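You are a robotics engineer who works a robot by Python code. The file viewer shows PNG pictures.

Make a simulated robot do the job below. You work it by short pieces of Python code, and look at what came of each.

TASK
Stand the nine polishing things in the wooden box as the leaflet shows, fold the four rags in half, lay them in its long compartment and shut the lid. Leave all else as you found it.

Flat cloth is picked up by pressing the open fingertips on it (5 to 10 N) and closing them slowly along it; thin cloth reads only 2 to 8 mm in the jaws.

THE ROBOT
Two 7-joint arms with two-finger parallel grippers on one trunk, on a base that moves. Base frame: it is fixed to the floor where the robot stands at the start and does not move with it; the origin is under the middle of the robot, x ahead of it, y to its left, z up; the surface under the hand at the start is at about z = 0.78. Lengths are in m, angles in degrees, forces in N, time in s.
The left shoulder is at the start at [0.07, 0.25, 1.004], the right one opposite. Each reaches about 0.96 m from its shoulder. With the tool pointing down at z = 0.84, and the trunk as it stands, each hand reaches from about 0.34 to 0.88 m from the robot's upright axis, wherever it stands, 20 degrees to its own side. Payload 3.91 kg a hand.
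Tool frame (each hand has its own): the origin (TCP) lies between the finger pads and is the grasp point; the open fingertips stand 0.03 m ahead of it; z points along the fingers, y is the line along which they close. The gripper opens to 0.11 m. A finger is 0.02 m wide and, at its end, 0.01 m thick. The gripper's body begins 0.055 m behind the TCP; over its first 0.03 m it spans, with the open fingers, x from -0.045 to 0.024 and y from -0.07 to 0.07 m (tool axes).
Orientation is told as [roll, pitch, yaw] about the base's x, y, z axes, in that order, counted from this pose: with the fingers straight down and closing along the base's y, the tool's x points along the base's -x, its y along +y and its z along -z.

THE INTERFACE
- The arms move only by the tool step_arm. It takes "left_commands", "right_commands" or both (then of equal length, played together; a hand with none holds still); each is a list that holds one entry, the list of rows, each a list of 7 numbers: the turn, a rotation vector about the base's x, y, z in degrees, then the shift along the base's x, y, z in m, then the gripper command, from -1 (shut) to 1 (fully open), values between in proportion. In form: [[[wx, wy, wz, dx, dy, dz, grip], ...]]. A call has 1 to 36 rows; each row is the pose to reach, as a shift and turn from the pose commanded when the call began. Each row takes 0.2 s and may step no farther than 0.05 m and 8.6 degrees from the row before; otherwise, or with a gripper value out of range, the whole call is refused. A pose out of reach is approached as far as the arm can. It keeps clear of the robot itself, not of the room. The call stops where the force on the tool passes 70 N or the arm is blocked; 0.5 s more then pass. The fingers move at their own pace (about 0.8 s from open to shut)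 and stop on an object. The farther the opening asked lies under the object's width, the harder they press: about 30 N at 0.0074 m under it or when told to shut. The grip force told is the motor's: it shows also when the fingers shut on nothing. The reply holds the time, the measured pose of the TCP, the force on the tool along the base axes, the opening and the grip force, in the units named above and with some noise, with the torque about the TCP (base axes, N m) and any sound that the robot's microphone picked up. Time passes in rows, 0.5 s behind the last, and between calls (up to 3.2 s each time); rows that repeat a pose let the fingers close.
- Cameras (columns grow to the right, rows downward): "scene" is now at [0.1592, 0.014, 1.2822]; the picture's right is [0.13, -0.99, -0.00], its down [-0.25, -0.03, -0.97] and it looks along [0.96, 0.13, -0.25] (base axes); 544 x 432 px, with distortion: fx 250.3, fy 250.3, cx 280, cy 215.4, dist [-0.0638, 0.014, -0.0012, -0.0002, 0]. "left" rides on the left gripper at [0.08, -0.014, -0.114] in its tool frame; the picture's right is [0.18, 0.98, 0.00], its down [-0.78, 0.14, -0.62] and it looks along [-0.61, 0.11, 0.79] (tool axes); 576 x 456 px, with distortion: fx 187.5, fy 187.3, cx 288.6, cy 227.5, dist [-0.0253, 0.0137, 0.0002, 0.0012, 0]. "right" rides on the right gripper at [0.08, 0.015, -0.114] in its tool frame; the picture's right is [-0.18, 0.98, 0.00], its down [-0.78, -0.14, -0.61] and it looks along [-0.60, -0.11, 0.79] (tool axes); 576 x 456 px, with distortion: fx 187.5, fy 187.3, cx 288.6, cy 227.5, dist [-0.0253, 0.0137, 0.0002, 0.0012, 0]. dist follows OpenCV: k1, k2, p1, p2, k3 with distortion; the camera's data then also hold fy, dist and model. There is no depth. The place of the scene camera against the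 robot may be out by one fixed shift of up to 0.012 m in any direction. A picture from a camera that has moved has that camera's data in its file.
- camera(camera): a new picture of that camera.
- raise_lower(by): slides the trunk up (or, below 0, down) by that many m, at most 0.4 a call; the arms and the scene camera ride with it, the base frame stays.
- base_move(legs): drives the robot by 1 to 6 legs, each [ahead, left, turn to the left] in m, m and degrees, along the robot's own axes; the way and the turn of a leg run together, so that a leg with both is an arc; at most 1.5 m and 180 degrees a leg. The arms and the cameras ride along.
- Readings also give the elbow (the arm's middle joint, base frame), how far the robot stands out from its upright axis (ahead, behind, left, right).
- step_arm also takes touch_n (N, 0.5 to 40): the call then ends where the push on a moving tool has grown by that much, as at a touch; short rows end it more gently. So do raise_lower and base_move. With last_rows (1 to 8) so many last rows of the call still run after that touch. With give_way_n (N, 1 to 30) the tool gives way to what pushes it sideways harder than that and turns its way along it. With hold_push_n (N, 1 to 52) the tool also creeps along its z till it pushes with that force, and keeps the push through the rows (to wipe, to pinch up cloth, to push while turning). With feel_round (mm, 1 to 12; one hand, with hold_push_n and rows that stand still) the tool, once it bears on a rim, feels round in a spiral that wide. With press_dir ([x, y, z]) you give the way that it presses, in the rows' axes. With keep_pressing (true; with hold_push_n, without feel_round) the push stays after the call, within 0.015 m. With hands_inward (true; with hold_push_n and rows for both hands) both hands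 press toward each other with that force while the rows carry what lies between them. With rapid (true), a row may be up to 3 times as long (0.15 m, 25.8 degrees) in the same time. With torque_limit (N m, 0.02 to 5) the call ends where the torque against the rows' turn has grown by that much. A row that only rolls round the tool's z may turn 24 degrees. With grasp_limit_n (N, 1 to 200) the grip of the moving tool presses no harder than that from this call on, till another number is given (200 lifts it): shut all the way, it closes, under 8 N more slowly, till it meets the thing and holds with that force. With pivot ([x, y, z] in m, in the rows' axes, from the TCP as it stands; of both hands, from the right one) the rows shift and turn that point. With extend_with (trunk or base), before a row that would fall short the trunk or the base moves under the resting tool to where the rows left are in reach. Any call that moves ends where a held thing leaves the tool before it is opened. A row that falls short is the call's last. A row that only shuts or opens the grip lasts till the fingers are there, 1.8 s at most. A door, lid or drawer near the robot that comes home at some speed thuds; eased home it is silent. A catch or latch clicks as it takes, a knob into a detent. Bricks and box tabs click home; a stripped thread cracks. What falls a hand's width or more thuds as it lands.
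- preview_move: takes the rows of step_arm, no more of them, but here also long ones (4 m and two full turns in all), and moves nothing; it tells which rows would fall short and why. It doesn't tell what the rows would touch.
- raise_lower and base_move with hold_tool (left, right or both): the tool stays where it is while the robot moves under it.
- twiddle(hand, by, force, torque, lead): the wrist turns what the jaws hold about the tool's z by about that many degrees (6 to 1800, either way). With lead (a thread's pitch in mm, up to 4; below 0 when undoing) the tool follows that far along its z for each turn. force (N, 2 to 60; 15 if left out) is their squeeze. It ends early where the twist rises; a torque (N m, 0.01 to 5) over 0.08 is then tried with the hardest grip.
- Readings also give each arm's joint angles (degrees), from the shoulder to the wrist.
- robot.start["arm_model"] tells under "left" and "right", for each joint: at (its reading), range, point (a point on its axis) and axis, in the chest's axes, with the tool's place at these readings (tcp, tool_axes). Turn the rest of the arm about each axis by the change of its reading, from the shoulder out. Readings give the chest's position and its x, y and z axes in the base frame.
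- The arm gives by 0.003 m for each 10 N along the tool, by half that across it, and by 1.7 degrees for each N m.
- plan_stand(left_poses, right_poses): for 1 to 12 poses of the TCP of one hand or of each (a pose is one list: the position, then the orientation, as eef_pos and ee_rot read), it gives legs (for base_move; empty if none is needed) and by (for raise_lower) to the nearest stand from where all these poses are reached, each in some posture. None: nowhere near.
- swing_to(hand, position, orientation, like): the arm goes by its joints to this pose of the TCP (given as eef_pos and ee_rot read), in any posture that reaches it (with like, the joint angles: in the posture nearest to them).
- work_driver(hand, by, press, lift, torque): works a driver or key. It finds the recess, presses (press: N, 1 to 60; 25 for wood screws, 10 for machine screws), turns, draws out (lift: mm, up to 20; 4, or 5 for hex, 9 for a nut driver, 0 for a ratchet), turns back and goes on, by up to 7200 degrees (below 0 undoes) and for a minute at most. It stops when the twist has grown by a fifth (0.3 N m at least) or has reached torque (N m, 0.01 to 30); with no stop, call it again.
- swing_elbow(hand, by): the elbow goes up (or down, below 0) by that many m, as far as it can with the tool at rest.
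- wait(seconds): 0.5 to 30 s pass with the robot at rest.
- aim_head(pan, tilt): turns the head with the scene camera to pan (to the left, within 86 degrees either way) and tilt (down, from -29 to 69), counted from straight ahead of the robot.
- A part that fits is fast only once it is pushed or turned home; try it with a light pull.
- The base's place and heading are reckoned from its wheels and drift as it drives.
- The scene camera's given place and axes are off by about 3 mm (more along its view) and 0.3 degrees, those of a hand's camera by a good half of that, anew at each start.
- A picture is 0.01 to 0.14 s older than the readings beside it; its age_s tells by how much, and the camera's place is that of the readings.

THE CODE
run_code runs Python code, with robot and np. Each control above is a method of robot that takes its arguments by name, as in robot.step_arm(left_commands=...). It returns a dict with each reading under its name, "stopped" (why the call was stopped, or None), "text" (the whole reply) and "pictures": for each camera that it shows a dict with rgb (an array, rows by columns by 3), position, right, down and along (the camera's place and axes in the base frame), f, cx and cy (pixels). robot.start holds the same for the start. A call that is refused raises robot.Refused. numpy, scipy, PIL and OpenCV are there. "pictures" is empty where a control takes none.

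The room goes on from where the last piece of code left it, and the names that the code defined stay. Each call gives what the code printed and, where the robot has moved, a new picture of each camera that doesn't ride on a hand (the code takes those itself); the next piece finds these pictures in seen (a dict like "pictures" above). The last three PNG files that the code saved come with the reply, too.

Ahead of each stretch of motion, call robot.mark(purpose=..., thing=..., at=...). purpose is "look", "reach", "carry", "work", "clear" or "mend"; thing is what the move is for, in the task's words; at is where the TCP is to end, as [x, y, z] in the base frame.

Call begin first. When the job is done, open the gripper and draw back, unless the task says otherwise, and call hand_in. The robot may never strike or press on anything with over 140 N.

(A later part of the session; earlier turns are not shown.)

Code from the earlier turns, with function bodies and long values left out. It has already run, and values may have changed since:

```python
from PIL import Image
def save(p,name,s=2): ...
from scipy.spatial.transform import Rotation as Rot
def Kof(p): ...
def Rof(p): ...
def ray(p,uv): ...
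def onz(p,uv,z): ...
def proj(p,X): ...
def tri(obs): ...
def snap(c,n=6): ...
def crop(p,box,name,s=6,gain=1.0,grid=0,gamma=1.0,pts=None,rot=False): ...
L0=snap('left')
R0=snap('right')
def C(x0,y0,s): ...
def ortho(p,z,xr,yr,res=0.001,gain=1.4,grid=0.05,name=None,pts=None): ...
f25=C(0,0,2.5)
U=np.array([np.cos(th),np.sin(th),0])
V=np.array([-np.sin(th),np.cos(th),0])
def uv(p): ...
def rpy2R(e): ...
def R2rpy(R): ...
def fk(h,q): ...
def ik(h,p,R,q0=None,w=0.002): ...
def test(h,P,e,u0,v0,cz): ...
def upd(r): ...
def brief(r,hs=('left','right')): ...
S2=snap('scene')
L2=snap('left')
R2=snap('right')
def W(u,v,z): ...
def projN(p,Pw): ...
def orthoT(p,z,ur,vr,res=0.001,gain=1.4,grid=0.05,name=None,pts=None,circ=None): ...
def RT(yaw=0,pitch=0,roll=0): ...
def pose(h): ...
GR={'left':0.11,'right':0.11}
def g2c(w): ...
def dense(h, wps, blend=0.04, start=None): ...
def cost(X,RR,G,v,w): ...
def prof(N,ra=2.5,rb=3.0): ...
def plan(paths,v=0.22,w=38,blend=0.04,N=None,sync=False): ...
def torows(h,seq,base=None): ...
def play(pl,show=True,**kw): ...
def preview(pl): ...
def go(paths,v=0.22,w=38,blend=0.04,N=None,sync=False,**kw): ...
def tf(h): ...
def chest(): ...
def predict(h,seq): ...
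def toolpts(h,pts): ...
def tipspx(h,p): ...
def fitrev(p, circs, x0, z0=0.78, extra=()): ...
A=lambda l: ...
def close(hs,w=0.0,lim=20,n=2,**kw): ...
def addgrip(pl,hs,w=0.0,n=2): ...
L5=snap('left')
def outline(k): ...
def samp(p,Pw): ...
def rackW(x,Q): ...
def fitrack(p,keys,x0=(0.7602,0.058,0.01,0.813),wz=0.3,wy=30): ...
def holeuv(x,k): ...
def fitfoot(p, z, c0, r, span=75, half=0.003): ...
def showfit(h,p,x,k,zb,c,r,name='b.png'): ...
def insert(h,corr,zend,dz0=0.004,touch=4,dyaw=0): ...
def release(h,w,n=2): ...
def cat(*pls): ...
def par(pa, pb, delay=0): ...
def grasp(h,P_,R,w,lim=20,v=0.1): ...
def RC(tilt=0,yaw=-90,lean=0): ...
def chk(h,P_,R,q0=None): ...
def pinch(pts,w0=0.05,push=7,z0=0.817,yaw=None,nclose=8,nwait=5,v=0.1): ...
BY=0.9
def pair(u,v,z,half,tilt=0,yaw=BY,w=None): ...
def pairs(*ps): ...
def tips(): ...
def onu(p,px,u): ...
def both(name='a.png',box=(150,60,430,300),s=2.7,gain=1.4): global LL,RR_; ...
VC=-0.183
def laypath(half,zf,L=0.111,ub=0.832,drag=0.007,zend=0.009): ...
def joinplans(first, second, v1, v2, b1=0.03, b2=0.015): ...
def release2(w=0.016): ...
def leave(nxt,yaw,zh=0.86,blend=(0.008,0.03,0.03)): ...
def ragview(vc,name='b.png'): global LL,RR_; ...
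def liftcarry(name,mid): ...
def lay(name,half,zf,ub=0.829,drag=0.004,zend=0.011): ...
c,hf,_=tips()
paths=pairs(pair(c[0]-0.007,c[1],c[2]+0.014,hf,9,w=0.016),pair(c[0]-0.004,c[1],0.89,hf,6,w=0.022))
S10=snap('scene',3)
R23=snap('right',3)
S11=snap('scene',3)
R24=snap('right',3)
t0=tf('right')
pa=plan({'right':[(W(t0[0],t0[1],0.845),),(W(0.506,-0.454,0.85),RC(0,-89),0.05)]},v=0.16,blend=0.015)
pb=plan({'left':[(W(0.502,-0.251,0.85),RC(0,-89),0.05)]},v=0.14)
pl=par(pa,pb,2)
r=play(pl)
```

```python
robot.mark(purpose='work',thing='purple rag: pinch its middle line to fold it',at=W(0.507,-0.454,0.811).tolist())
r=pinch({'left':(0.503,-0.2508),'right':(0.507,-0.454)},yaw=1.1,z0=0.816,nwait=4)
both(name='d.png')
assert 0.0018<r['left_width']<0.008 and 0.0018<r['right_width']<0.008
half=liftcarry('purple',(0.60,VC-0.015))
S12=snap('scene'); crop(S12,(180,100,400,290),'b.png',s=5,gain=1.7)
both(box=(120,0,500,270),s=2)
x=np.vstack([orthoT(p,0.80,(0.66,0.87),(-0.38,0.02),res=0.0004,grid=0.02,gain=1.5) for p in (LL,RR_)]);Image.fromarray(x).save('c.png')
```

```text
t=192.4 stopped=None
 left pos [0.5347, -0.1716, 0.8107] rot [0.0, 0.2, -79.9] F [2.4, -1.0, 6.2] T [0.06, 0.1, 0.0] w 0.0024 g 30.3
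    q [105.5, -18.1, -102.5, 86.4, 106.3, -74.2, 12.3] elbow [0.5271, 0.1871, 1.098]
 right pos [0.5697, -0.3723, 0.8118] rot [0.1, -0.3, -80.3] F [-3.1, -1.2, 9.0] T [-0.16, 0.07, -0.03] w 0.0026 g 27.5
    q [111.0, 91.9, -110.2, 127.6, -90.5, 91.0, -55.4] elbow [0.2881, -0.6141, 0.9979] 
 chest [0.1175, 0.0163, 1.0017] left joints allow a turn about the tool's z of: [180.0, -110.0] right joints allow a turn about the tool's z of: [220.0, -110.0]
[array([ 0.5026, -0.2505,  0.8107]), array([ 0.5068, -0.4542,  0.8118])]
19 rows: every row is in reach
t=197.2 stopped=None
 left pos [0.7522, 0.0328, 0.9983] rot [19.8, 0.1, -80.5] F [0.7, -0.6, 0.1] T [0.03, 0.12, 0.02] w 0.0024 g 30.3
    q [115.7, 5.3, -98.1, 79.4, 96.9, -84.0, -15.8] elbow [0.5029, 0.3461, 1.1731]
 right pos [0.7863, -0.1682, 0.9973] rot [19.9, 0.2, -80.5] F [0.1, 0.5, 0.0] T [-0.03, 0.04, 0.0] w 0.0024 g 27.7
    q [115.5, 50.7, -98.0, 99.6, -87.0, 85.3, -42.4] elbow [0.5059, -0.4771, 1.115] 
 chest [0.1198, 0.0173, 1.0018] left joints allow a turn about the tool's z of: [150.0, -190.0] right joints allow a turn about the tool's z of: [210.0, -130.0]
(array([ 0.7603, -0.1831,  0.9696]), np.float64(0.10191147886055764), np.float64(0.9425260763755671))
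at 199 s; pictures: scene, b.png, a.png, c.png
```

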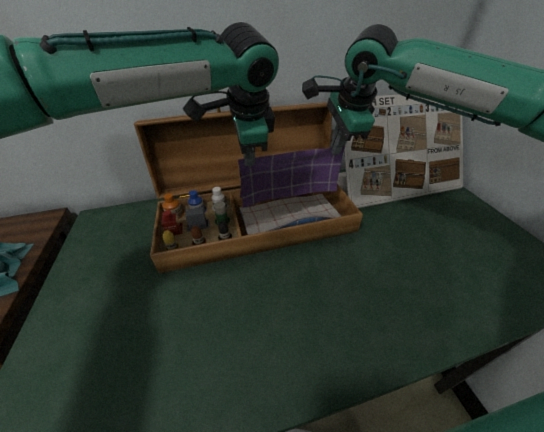

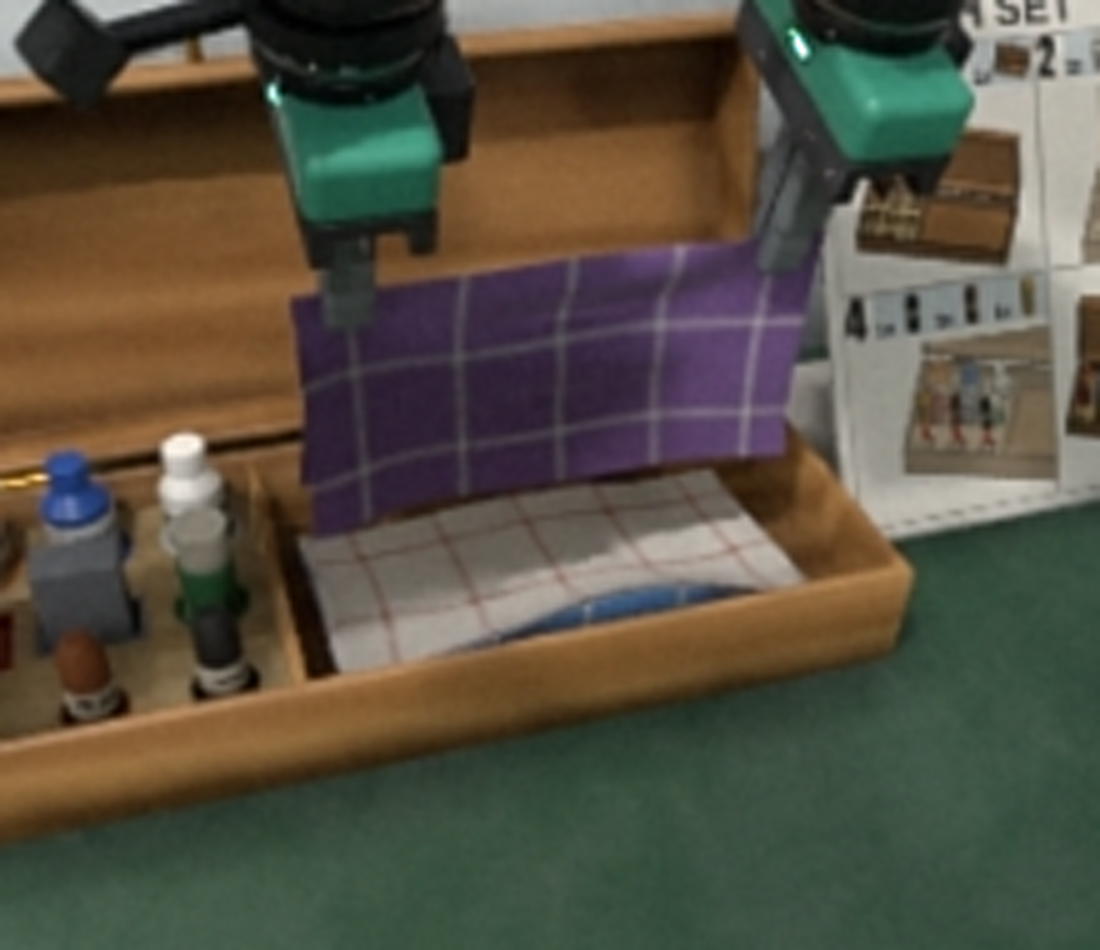

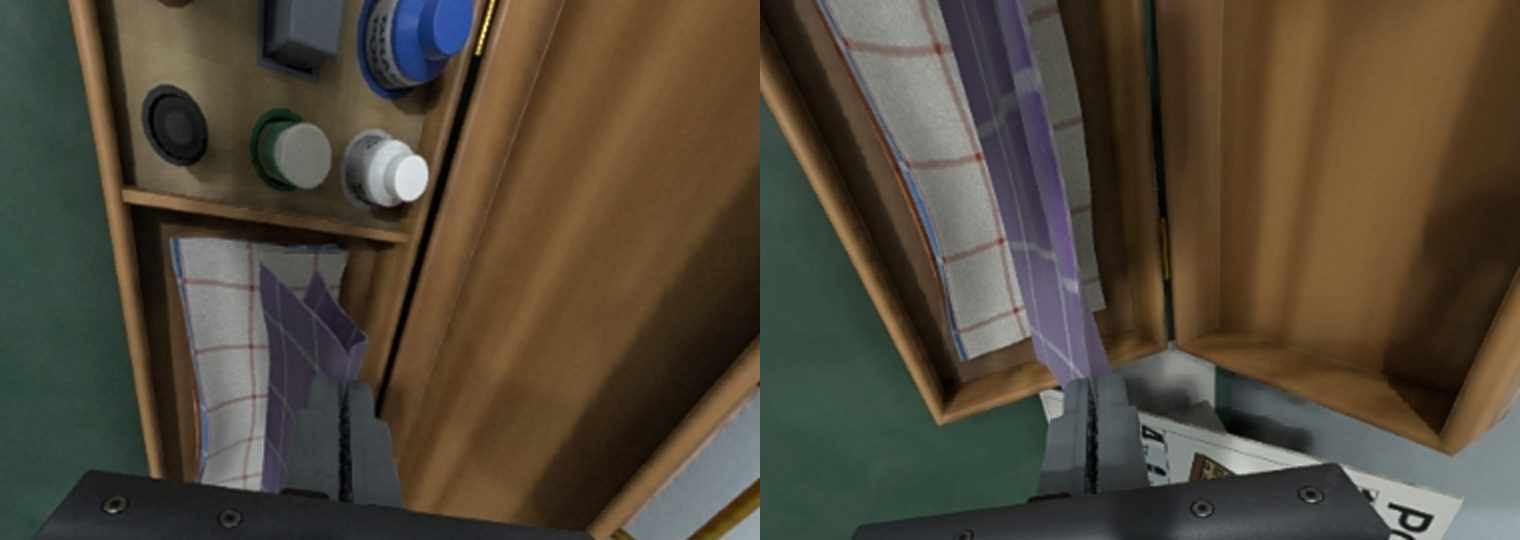

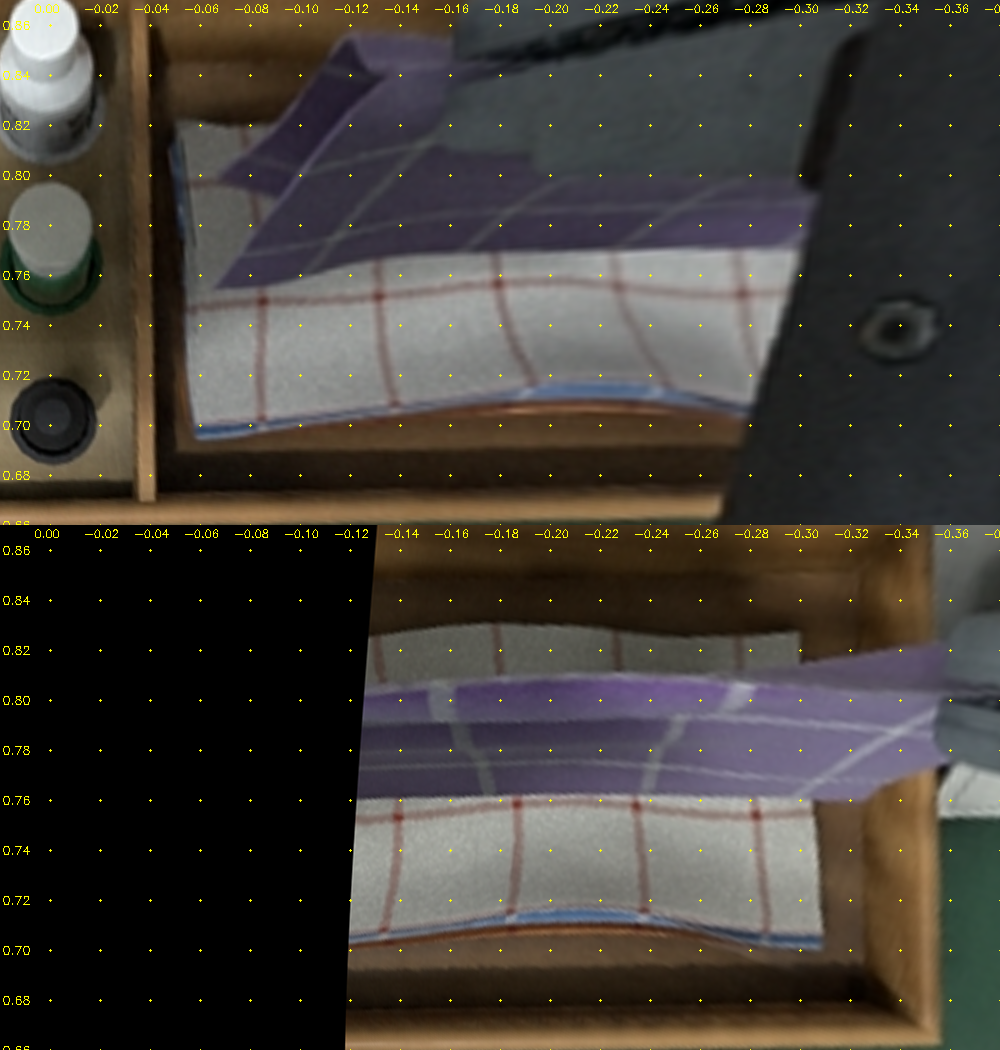

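```python
zf=0.796;L_=0.111
lp=[pair(0.846,VC,zf+L_+0.022,half,25),pair(0.838,VC,zf+L_+0.003,half,25),pair(0.805,VC,zf+0.098,half,24),pair(0.772,VC,zf+0.076,half,21),pair(0.742,VC,zf+0.047,half,16),pair(0.724,VC,zf+0.025,half,11),pair(0.716,VC,zf+0.015,half,10)]
pl=joinplans(lp[:1],lp[1:],0.10,0.07)
r=preview(pl); assert 'every row' in r['text']
robot.mark(purpose='carry',thing='folded purple rag into the long compartment',at=lp[-1]['right'][0].tolist())
r=play(pl); print(tips())
both(box=(120,0,500,270),s=2)
x=crop(LL,(250,140,430,260),'b.png',s=7,gain=2)
```

```text
21 rows: every row is in reach
t=203.2 stopped=None
 left pos [0.7132, 0.0273, 0.8401] rot [10.3, -0.1, -80.4] F [1.0, -0.3, 0.3] T [-0.02, 0.08, 0.01] w 0.0024 g 29.7
    q [104.3, 6.2, -103.8, 87.2, 94.6, -76.8, -8.8] elbow [0.5292, 0.3571, 1.096]
 right pos [0.7466, -0.1738, 0.84] rot [10.5, 0.2, -80.4] F [0.1, 0.5, 0.2] T [-0.01, -0.01, 0.01] w 0.0024 g 27.5
    q [104.2, 53.9, -104.1, 107.4, -91.3, 78.4, -37.8] elbow [0.5098, -0.4911, 1.059] 
 chest [0.1199, 0.0173, 1.0019] left joints allow a turn about the tool's z of: [160.0, -180.0] right joints allow a turn about the tool's z of: [210.0, -130.0]
(array([ 0.7158, -0.1827,  0.8105]), np.float64(0.10185000775360849), np.float64(0.7588199126101858))
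at 203 s; pictures: scene, a.png, b.png
```

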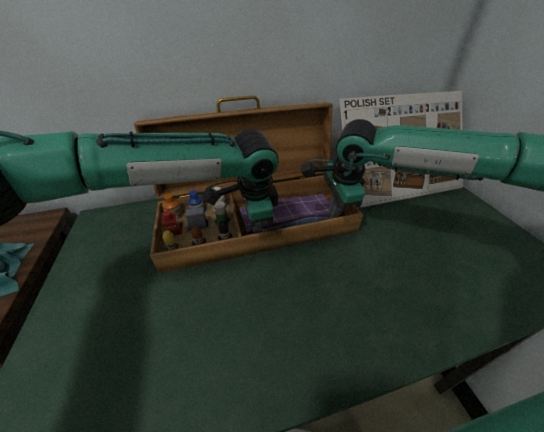

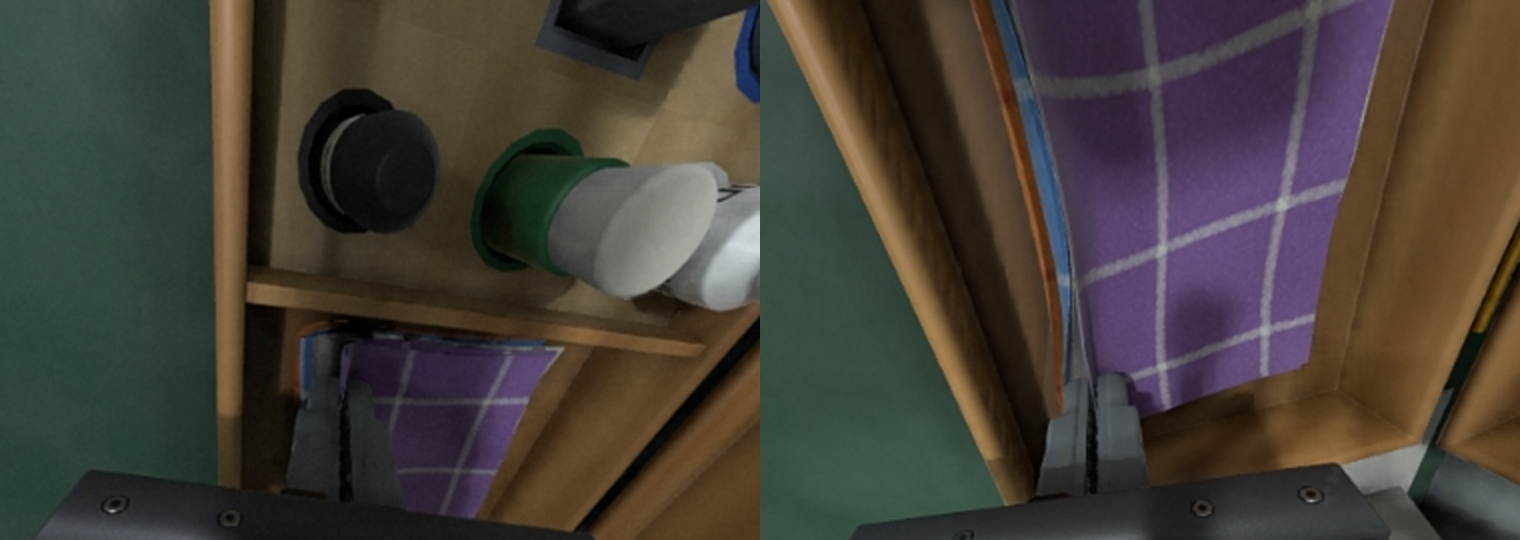

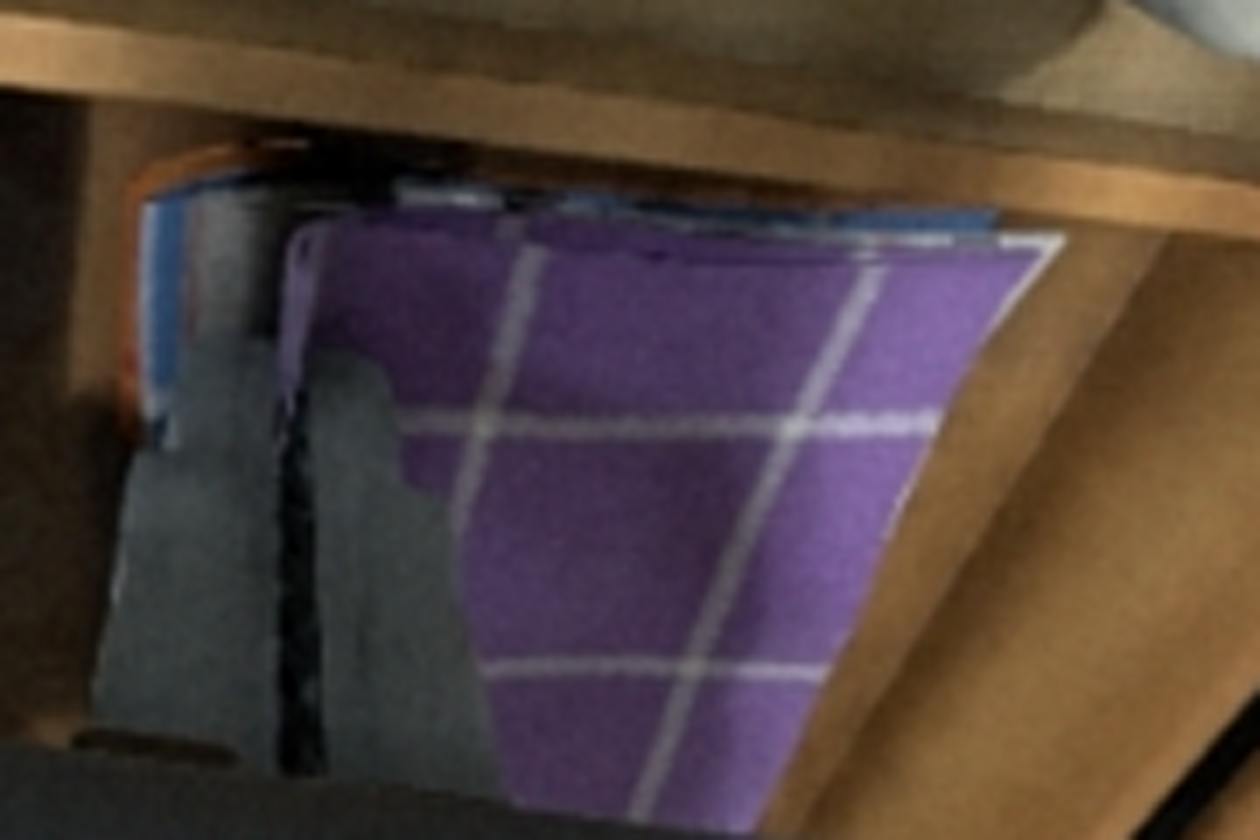

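```python
i1=crop(R2,(420,230,510,300),'a.png',s=8,gain=1.4,grid=10)
i2=crop(L2,(0,200,90,270),'a.png',s=8,gain=1.4,grid=10)
i3=crop(R0,(460,270,560,332),'a.png',s=7,gain=1.4,grid=10)
i4=crop(S2,(200,85,290,147),'a.png',s=8,gain=1.6,grid=10)
can=np.zeros((1060,1440,3),np.uint8); can[:560,:720]=i1; can[:560,720:]=i2; can[560:560+i3.shape[0],:700]=i3; can[560:560+i4.shape[0],720:]=i4
Image.fromarray(can).save('a.png')
```

```text
at 203 s; pictures: a.png
```

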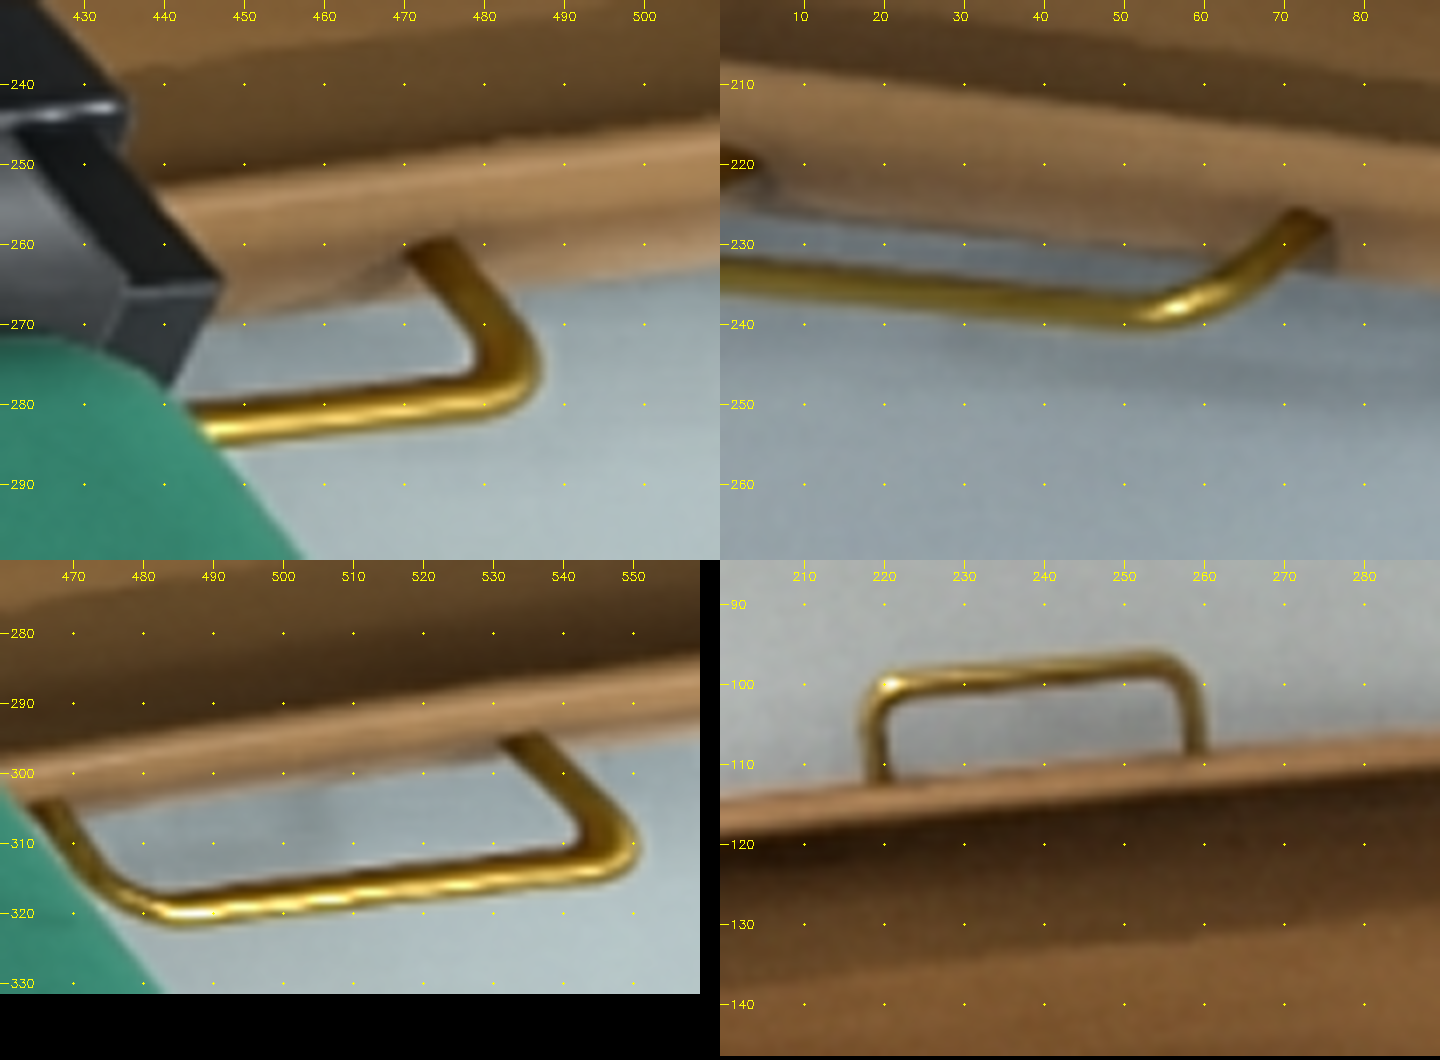

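```python
a=C(420,230,8);b=lambda X,Y:C(0,200,8)(X-720,Y);c=lambda X,Y:C(460,270,7)(X,Y-560);d_=lambda X,Y:C(200,85,8)(X-720,Y-560)
by=np.radians(BY); UB=np.cos(by)*U+np.sin(by)*V; VB=-np.sin(by)*U+np.cos(by)*V
def B(p): return np.array([p@UB,p@VB,p[2]])
def WB(u,v,z): return u*UB+v*VB+np.array([0,0,z])
def line2(obs):
    A_=[];b_=[]
    for p,px in obs:
        d=B(ray(p,px)[0]);o=B(np.array(p['position'])); n=np.array([-d[2],d[0]]);n/=np.linalg.norm(n);A_.append(n);b_.append(n@o[[0,2]])
    x=np.linalg.lstsq(np.array(A_),np.array(b_),rcond=None)[0]; return x,np.round((np.array(A_)@x-b_)*1000,1),np.round(np.degrees(np.arctan2(np.array(A_)[:,0],np.array(A_)[:,1])))
bar=[(R2,a(330,413)),(L2,b(900,291)),(R0,c(380,886)),(S2,d_(1030,674))]
print('bar',line2(bar),line2(bar[:3]))
X,e=tri([(R2,a(430,250)),(L2,b(1303,222)),(R0,c(522,741))]);print('post L',B(X),e)
X,e=tri([(L2,b(745,165)),(R0,c(42,808))]);print('post R',B(X),e)
hl=[(L0,C(160,110,9)(718,886)),(R0,C(440,70,8)(652,995)),(R2,f25(1193,404)),(L5,C(200,60,5)(754,772)),(L2,f25(468,417))]
X,e=tri(hl);print('hinge L',B(X),e,line2(hl))
print('wall',B(onz(L2,f25(680,509),0.78)),B(onz(R2,f25(665,556),0.78)))
print('front wall, rack',B(W(0.7609,0.057,0)))
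```

```text
bar (array([0.9203, 1.0583]), array([ 1.9, -2. ,  3.4, -3.5]), array([32., 41., 21., 15.])) (array([0.9325, 1.0496]), array([ 0.9, -0.5, -0.4]), array([32., 41., 21.]))
post L [ 0.9196 -0.0552  1.0275] [array([0.3, 0.8]), array([ 0.8, -1.2]), array([0.1, 0.7])]
post R [ 0.9223 -0.1546  1.0275] [array([ 1. , -0.8]), array([0.2, 0.9])]
hinge L [0.8607 0.0649 0.8367] [array([-0.1, -0.3]), array([0.9, 0.1]), array([0.9, 0.5]), array([-2.1, -0.9]), array([ 0.6, -0. ])] (array([0.8616, 0.8354]), array([-0.8,  0.4,  1.3, -0.8, -0.1]), array([58., 46., 63., 59., 67.]))
wall [0.9622 0.2772 0.78  ] [ 0.9639 -0.4057  0.78  ]
front wall, rack [0.7617 0.045  0.    ]
at 203 s; pictures: none, as the robot has not moved
```

```python
def RB(tilt): return Rot.from_euler('z',BY,degrees=True).as_matrix()@RC(tilt)
def attip(P_,R,d=0.03): return P_-d*R[:,2]
c,hf,_=tips()
paths=pairs(pair(c[0]-0.007,c[1],c[2]+0.014,hf,9,w=0.016),pair(c[0]-0.004,c[1],0.91,hf,8,w=0.022))
Rh=RB(25); barP=WB(0.927,-0.105,1.055)
paths['left']+=[(W(0.60,0.16,1.0),RC(5,-60),0.08),(W(0.52,0.30,1.02),RC(0,-30),0.11)]
paths['right']+=[(attip(WB(0.80,-0.17,1.09),RB(20)),RB(20),0.026),(attip(barP-0.035*Rh[:,2],Rh),Rh,0.028)]
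ST_w=dict(GR); GR['left']=GR['right']=0.016
pl=plan(paths,v=0.18,blend=[0.008,0.03,0.04],sync=True)
r=preview(pl); assert 'every row' in r['text']
predict('right',pl['right'])
robot.mark(purpose='clear',thing='purple rag',at=W(0.71,-0.285,0.93).tolist())
release2()
robot.mark(purpose='reach',thing='lid handle',at=paths['right'][-1][0].tolist())
r=play(pl)
S13=snap('scene'); crop(S13,(130,80,400,290),'b.png',s=5,gain=1.7)
R25=snap('right'); crop(R25,(0,0,576,300),'a.png',s=2.5,gain=1.3,grid=20)
L25=snap('left'); x=crop(L25,(0,0,576,300),'c.png',s=2.5,gain=1.3,grid=20)
```

```text
18 rows: every row is in reach
right q [116.  11. -96.  51. -85.  87. -52.] err 0.0000 elbow [ 0.5417 -0.31    1.1767]
t=208.6 stopped=None
 left pos [0.4691, 0.3752, 1.0199] rot [-0.1, -0.4, -21.4] F [0.7, -0.2, 0.2] T [0.04, 0.1, 0.01] w 0.1086 g 0.0
    q [130.5, 65.8, -99.1, 125.1, 119.5, -102.8, 31.5] elbow [0.2339, 0.649, 1.118]
 right pos [0.9051, 0.0466, 1.1141] rot [24.8, -0.3, -80.5] F [0.3, 0.1, 0.2] T [-0.02, 0.03, 0.0] w 0.0275 g 0.1
    q [116.8, 11.6, -95.4, 51.6, -85.3, 86.9, -51.3] elbow [0.5811, -0.2269, 1.1789] 
 chest [0.1192, 0.0195, 1.0023] left joints allow a turn about the tool's z of: [210.0, -150.0] right joints allow a turn about the tool's z of: [220.0, -120.0]
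at 209 s; pictures: scene, b.png, a.png, c.png
```

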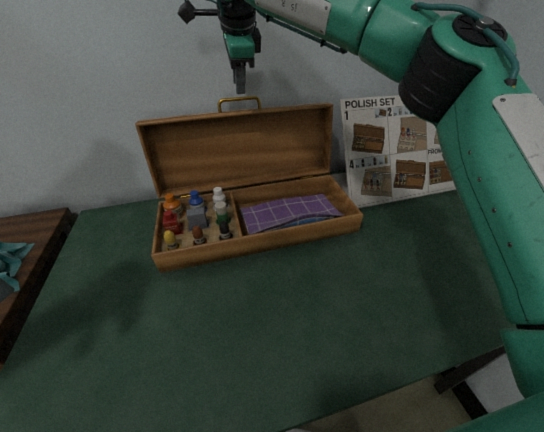

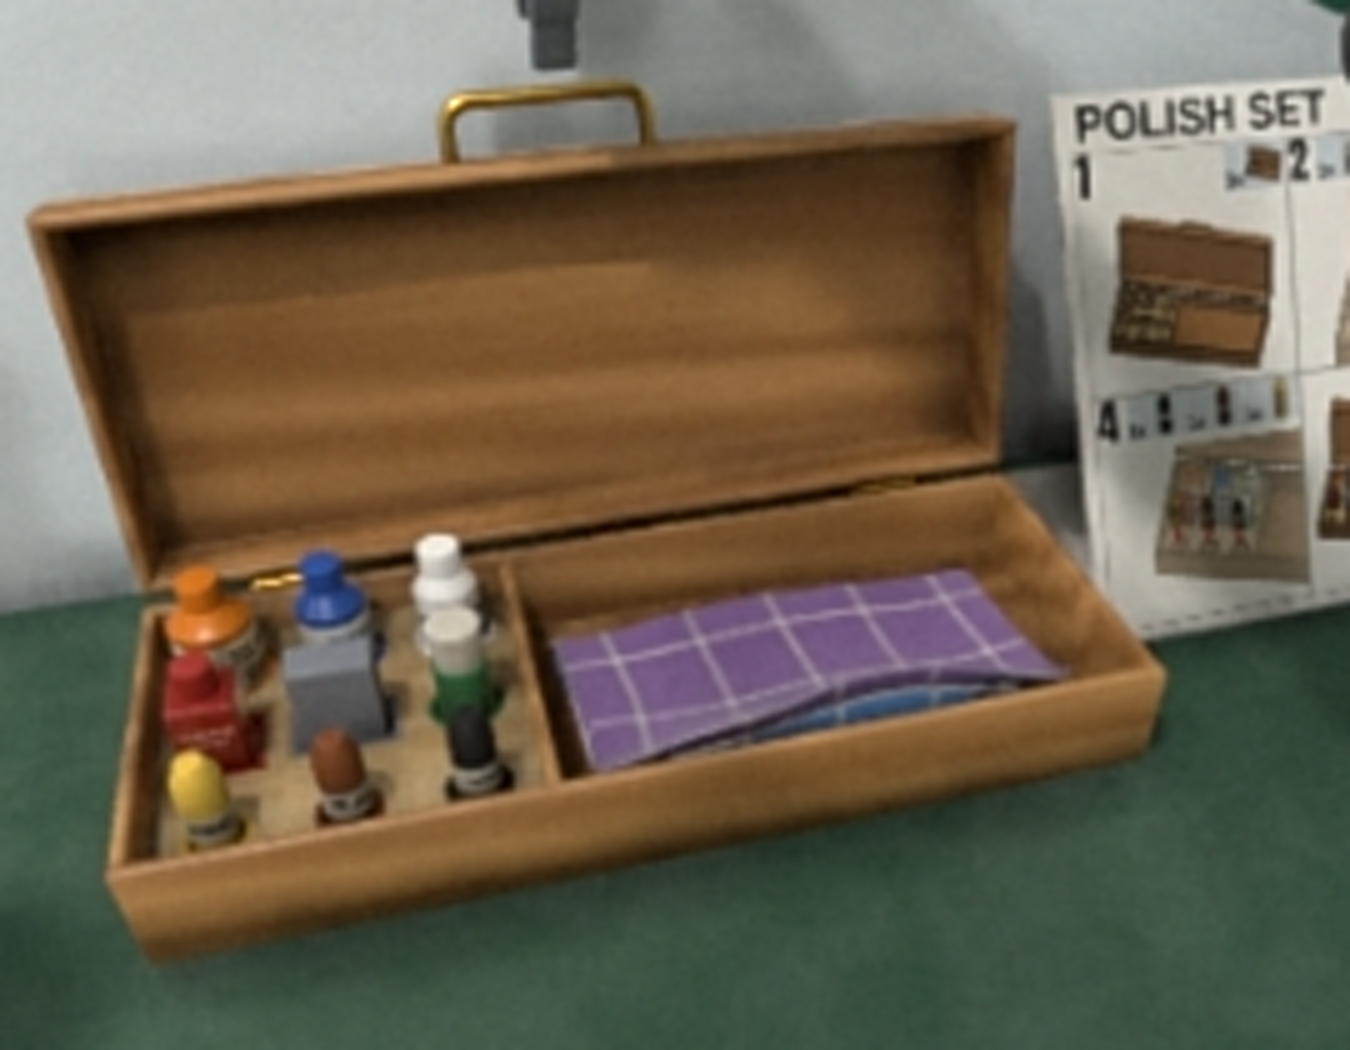

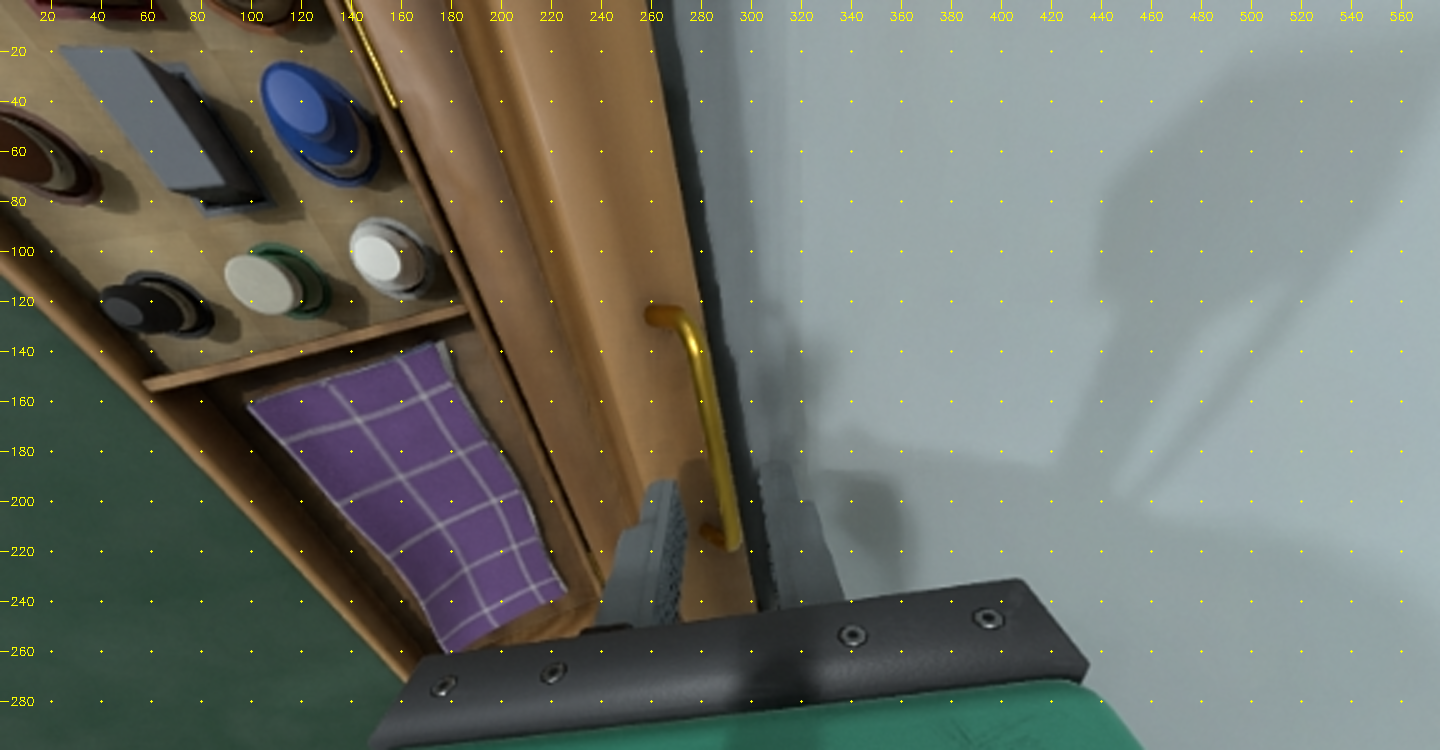

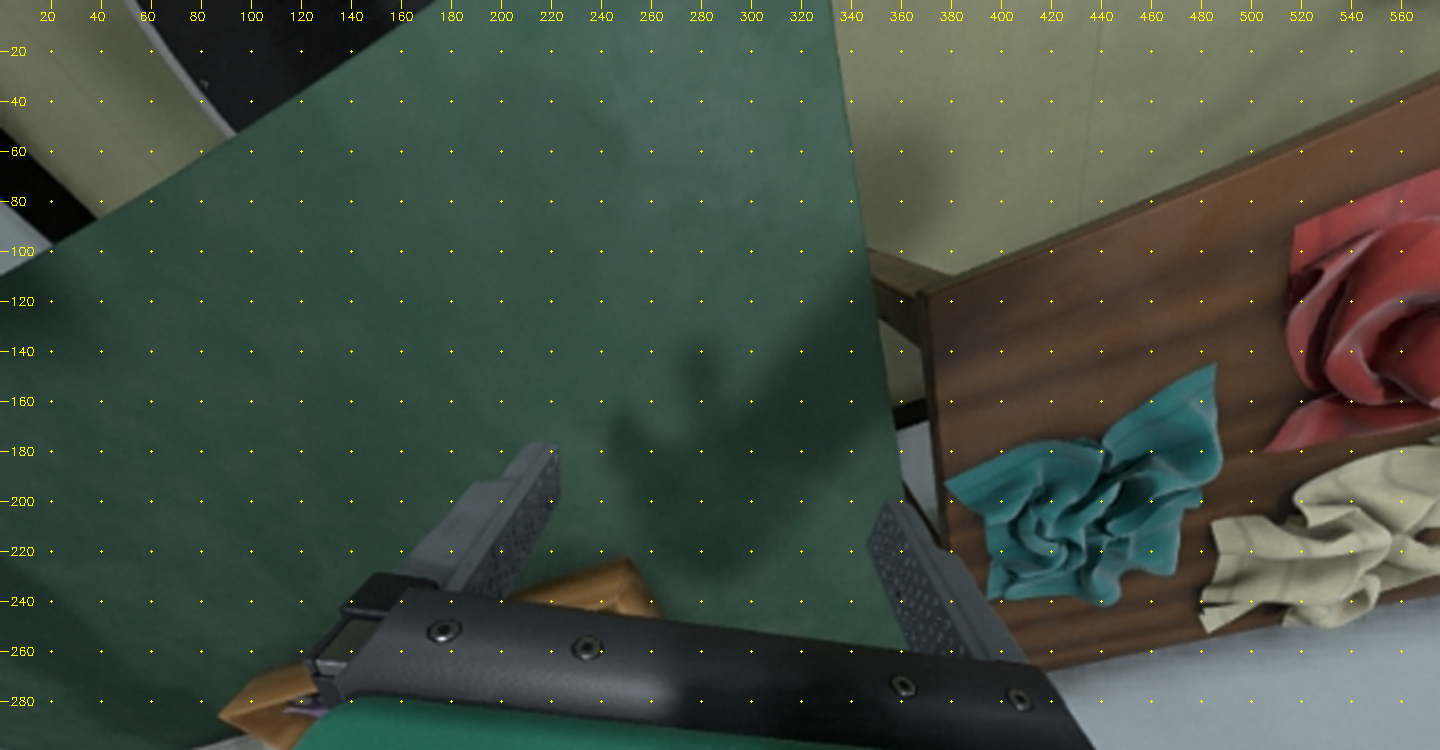

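```python
crop(R25,(85,125,245,275),'a.png',s=8,gain=1.6,grid=10)
crop(S13,(230,180,360,245),'b.png',s=10,gain=1.9,grid=10)
x=crop(R25,(240,105,330,235),'c.png',s=7,gain=1.4,grid=10)
```

```text
at 209 s; pictures: a.png, b.png, c.png
```

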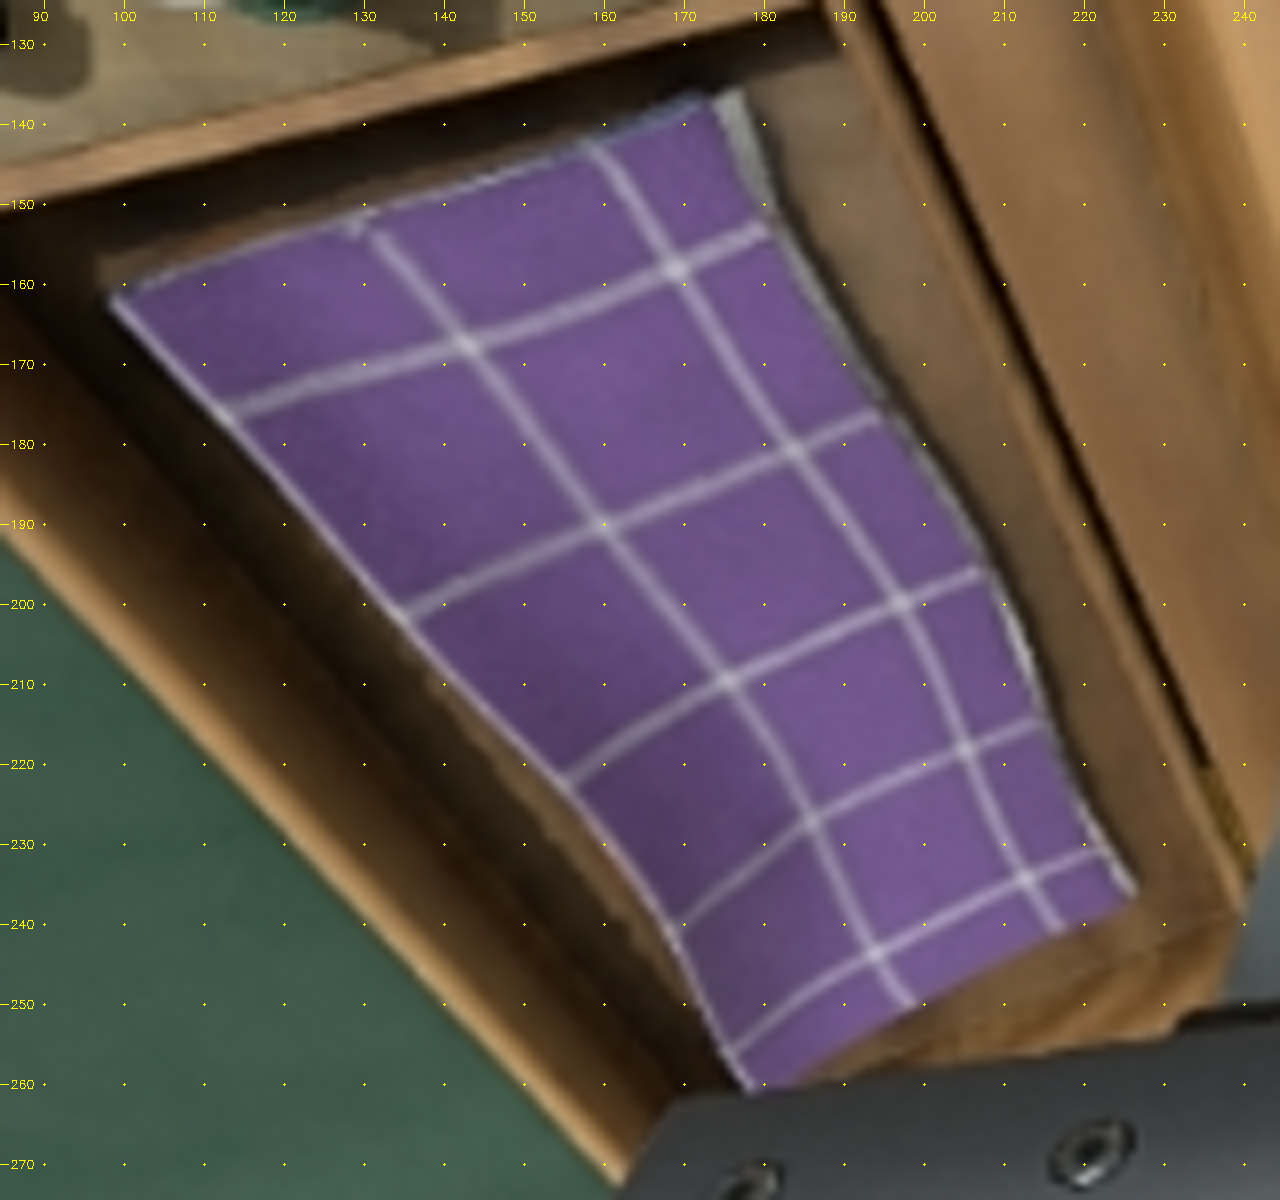

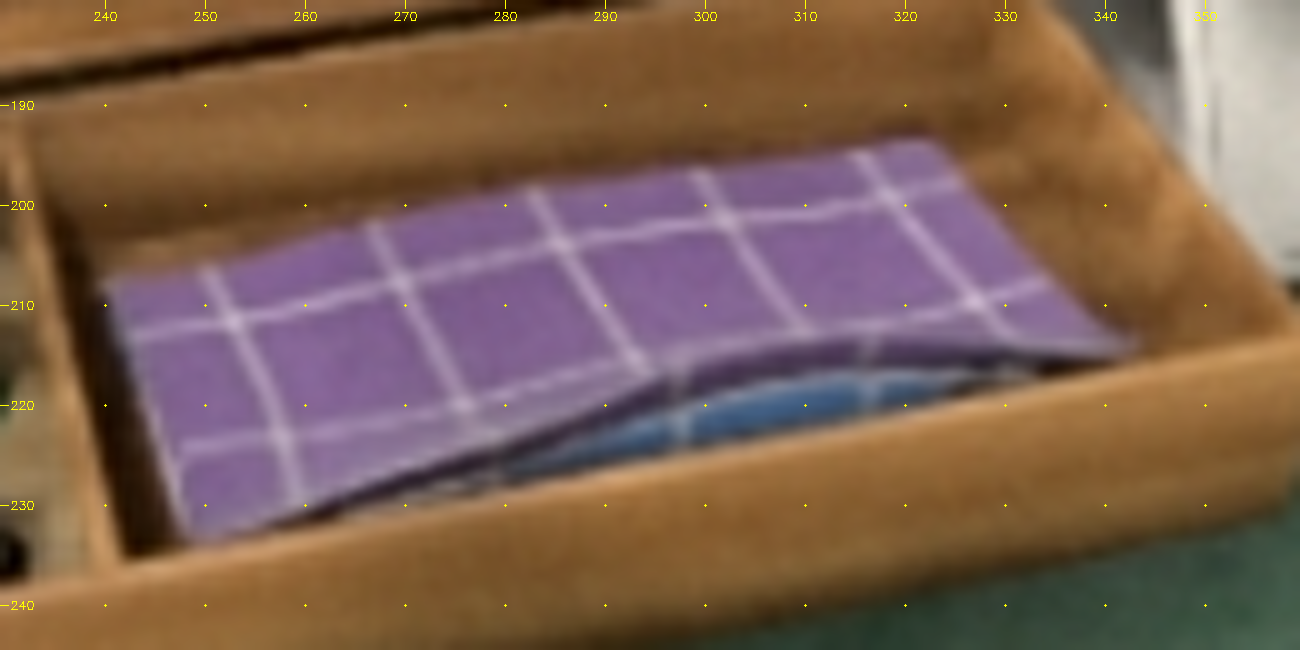

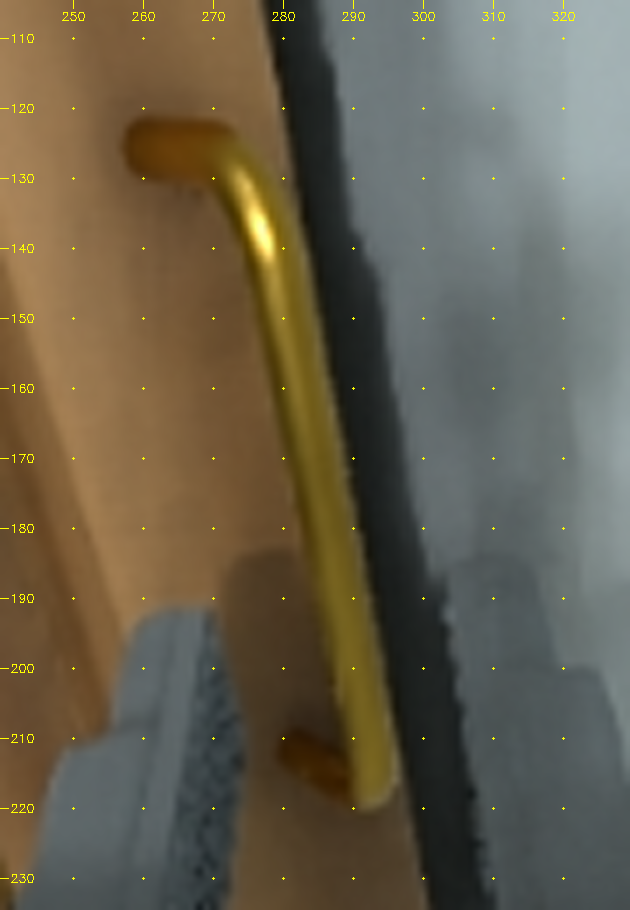

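```python
a=C(85,125,8);b=C(230,180,10);c=C(240,105,7)
for pa_,pb_ in [((676,270),(233,320)),((901,602),(560,243)),((1027,878),(886,196)),((468,344),(283,438)),((728,681),(638,362)),((875,954),(974,302)),((113,298),(198,544)),((402,620),(492,443)),((570,788),(678,372)),((670,930),(868,340)),((750,1093),(1138,347)),((620,1188),(1330,325))]:
    X,e=tri([(R25,a(*pa_)),(S13,b(*pb_))]);print(B(X),e)
bar2=bar[:3]+[(R25,c(305,380)),(R25,c(345,620))]
print(line2(bar2))
a2=C(420,230,8)
X,e=tri([(R25,c(148,148)),(R2,a2(430,250)),(L2,C(0,200,8)(583,222))]);print('post L',B(X),e)
X,e=tri([(R25,c(295,750)),(L2,C(0,200,8)(25,165)),(R0,C(460,270,7)(42,248))]);print('post R',B(X),e)
print(line2([(R25,f25(376,58)),(R0,C(440,70,8)(652,995)),(R2,f25(1193,404)),(L5,C(200,60,5)(754,772))]))
print(B(pose('right')[0]+0.03*pose('right')[1][:,2]))
```

```text
[ 0.7951 -0.1007  0.7987] [array([0.9, 1.8]), array([-1.1,  0.4])]
[ 0.8035 -0.1968  0.7977] [array([0.8, 1.8]), array([-1.3,  0.6])]
[ 0.7969 -0.2947  0.7986] [array([0.7, 1.5]), array([-1.2,  0.8])]
[ 0.7466 -0.1039  0.796 ] [array([1.1, 1.9]), array([-1.3,  0.4])]
[ 0.7529 -0.2035  0.7927] [array([0.9, 1.8]), array([-1.4,  0.7])]
[ 0.7462 -0.3003  0.7971] [array([0.7, 1.5]), array([-1.2,  0.8])]
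[ 0.6991 -0.0741  0.8105] [array([1.3, 1.7]), array([-1.1,  0.3])]
[ 0.7065 -0.1507  0.8177] [array([0.7, 1.2]), array([-0.9,  0.4])]
[ 0.7147 -0.2022  0.8218] [array([0.6, 1.1]), array([-0.8,  0.4])]
[ 0.7124 -0.2522  0.8217] [array([0.8, 1.5]), array([-1.2,  0.8])]
[ 0.6979 -0.3218  0.8131] [array([1. , 2.2]), array([-1.9,  1.3])]
[ 0.6585 -0.3358  0.8376] [array([3.1, 8.2]), array([-7.1,  4.8])]
(array([0.9272, 1.0527]), array([ 0.7, -1.7,  0.5, -0.2,  0.8]), array([32., 41., 21., 70., 70.]))
post L [ 0.9202 -0.0547  1.0279] [array([-0. ,  1.2]), array([0.8, 1.2]), array([ 1.2, -0.7])]
post R [ 0.9216 -0.1544  1.0276] [array([0.7, 0. ]), array([ 0.7, -1.1]), array([0.4, 0.7])]
(array([0.863 , 0.8328]), array([-0.3, -0.3,  1.4, -0.8]), array([90., 46., 63., 59.]))
[ 0.9128 -0.1052  1.0869]
at 209 s; pictures: none, as the robot has not moved
```

```python
HU,HZ=0.862,0.8345; RH=np.hypot(0.9272-HU,1.053-HZ); PH0=np.degrees(np.arctan2(0.9272-HU,1.053-HZ)); VH=-0.1048
def lidpose(ph,w=0.0):
    tilt=np.interp(ph,[-86,-25,20],[50,30,30]); R=RB(tilt)
    P_=WB(HU+RH*np.sin(np.radians(ph)),VH,HZ+RH*np.cos(np.radians(ph)))
    return (P_-0.020*R[:,2],R,w)
p_,R_,_=lidpose(PH0)
robot.mark(purpose='reach',thing='lid handle',at=p_.tolist())
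pl=plan({'right':[(p_-0.016*R_[:,2],R_,0.023),(p_,R_,0.023)]},v=0.06,blend=0.005)
pl=addgrip(addgrip(pl,[],n=1),['right'])
r=play(pl,grasp_limit_n=12)
R26=snap('right',3); x=crop(R26,(200,100,380,270),'a.png',s=5,gain=1.4)
assert 0.003<r['right_width']<0.012 and not r['stopped']
N=14; s,_=prof(N); seq=[lidpose(PH0+(-40-PH0)*k) for k in s]
r=preview({'right':seq+[lidpose(p) for p in np.linspace(-44,-86,12)]}); assert 'every row' in r['text']
robot.mark(purpose='work',thing='shut the lid',at=lidpose(-85)[0].tolist())
r=play({'right':seq})
R27=snap('right',3); x=crop(R27,(200,100,380,270),'b.png',s=5,gain=1.4)
```

```text
t=211.8 stopped=None
 right pos [0.921, 0.0495, 1.071] rot [29.7, 0.2, -80.4] F [-0.7, -1.5, 0.1] T [0.04, 0.04, -0.15] w 0.0078 g 16.3
    q [113.8, 14.2, -96.9, 57.7, -90.0, 79.2, -47.1] elbow [0.59, -0.244, 1.1589] 
 chest [0.1191, 0.0193, 1.0023] right joints allow a turn about the tool's z of: [220.0, -120.0]
26 rows: every row is in reach
t=215.0 stopped=None
 right pos [0.7114, 0.0143, 1.0248] rot [35.4, -0.2, -80.3] F [-0.5, 1.7, -1.0] T [0.01, -0.01, 0.03] w 0.0078 g 17.1
    q [121.3, 32.7, -99.0, 111.1, -97.4, 80.2, -11.8] elbow [0.5461, -0.3719, 1.1809] 
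 chest [0.1187, 0.0193, 1.0028] right joints allow a turn about the tool's z of: [180.0, -160.0]
at 215 s; pictures: scene, a.png, b.png
```

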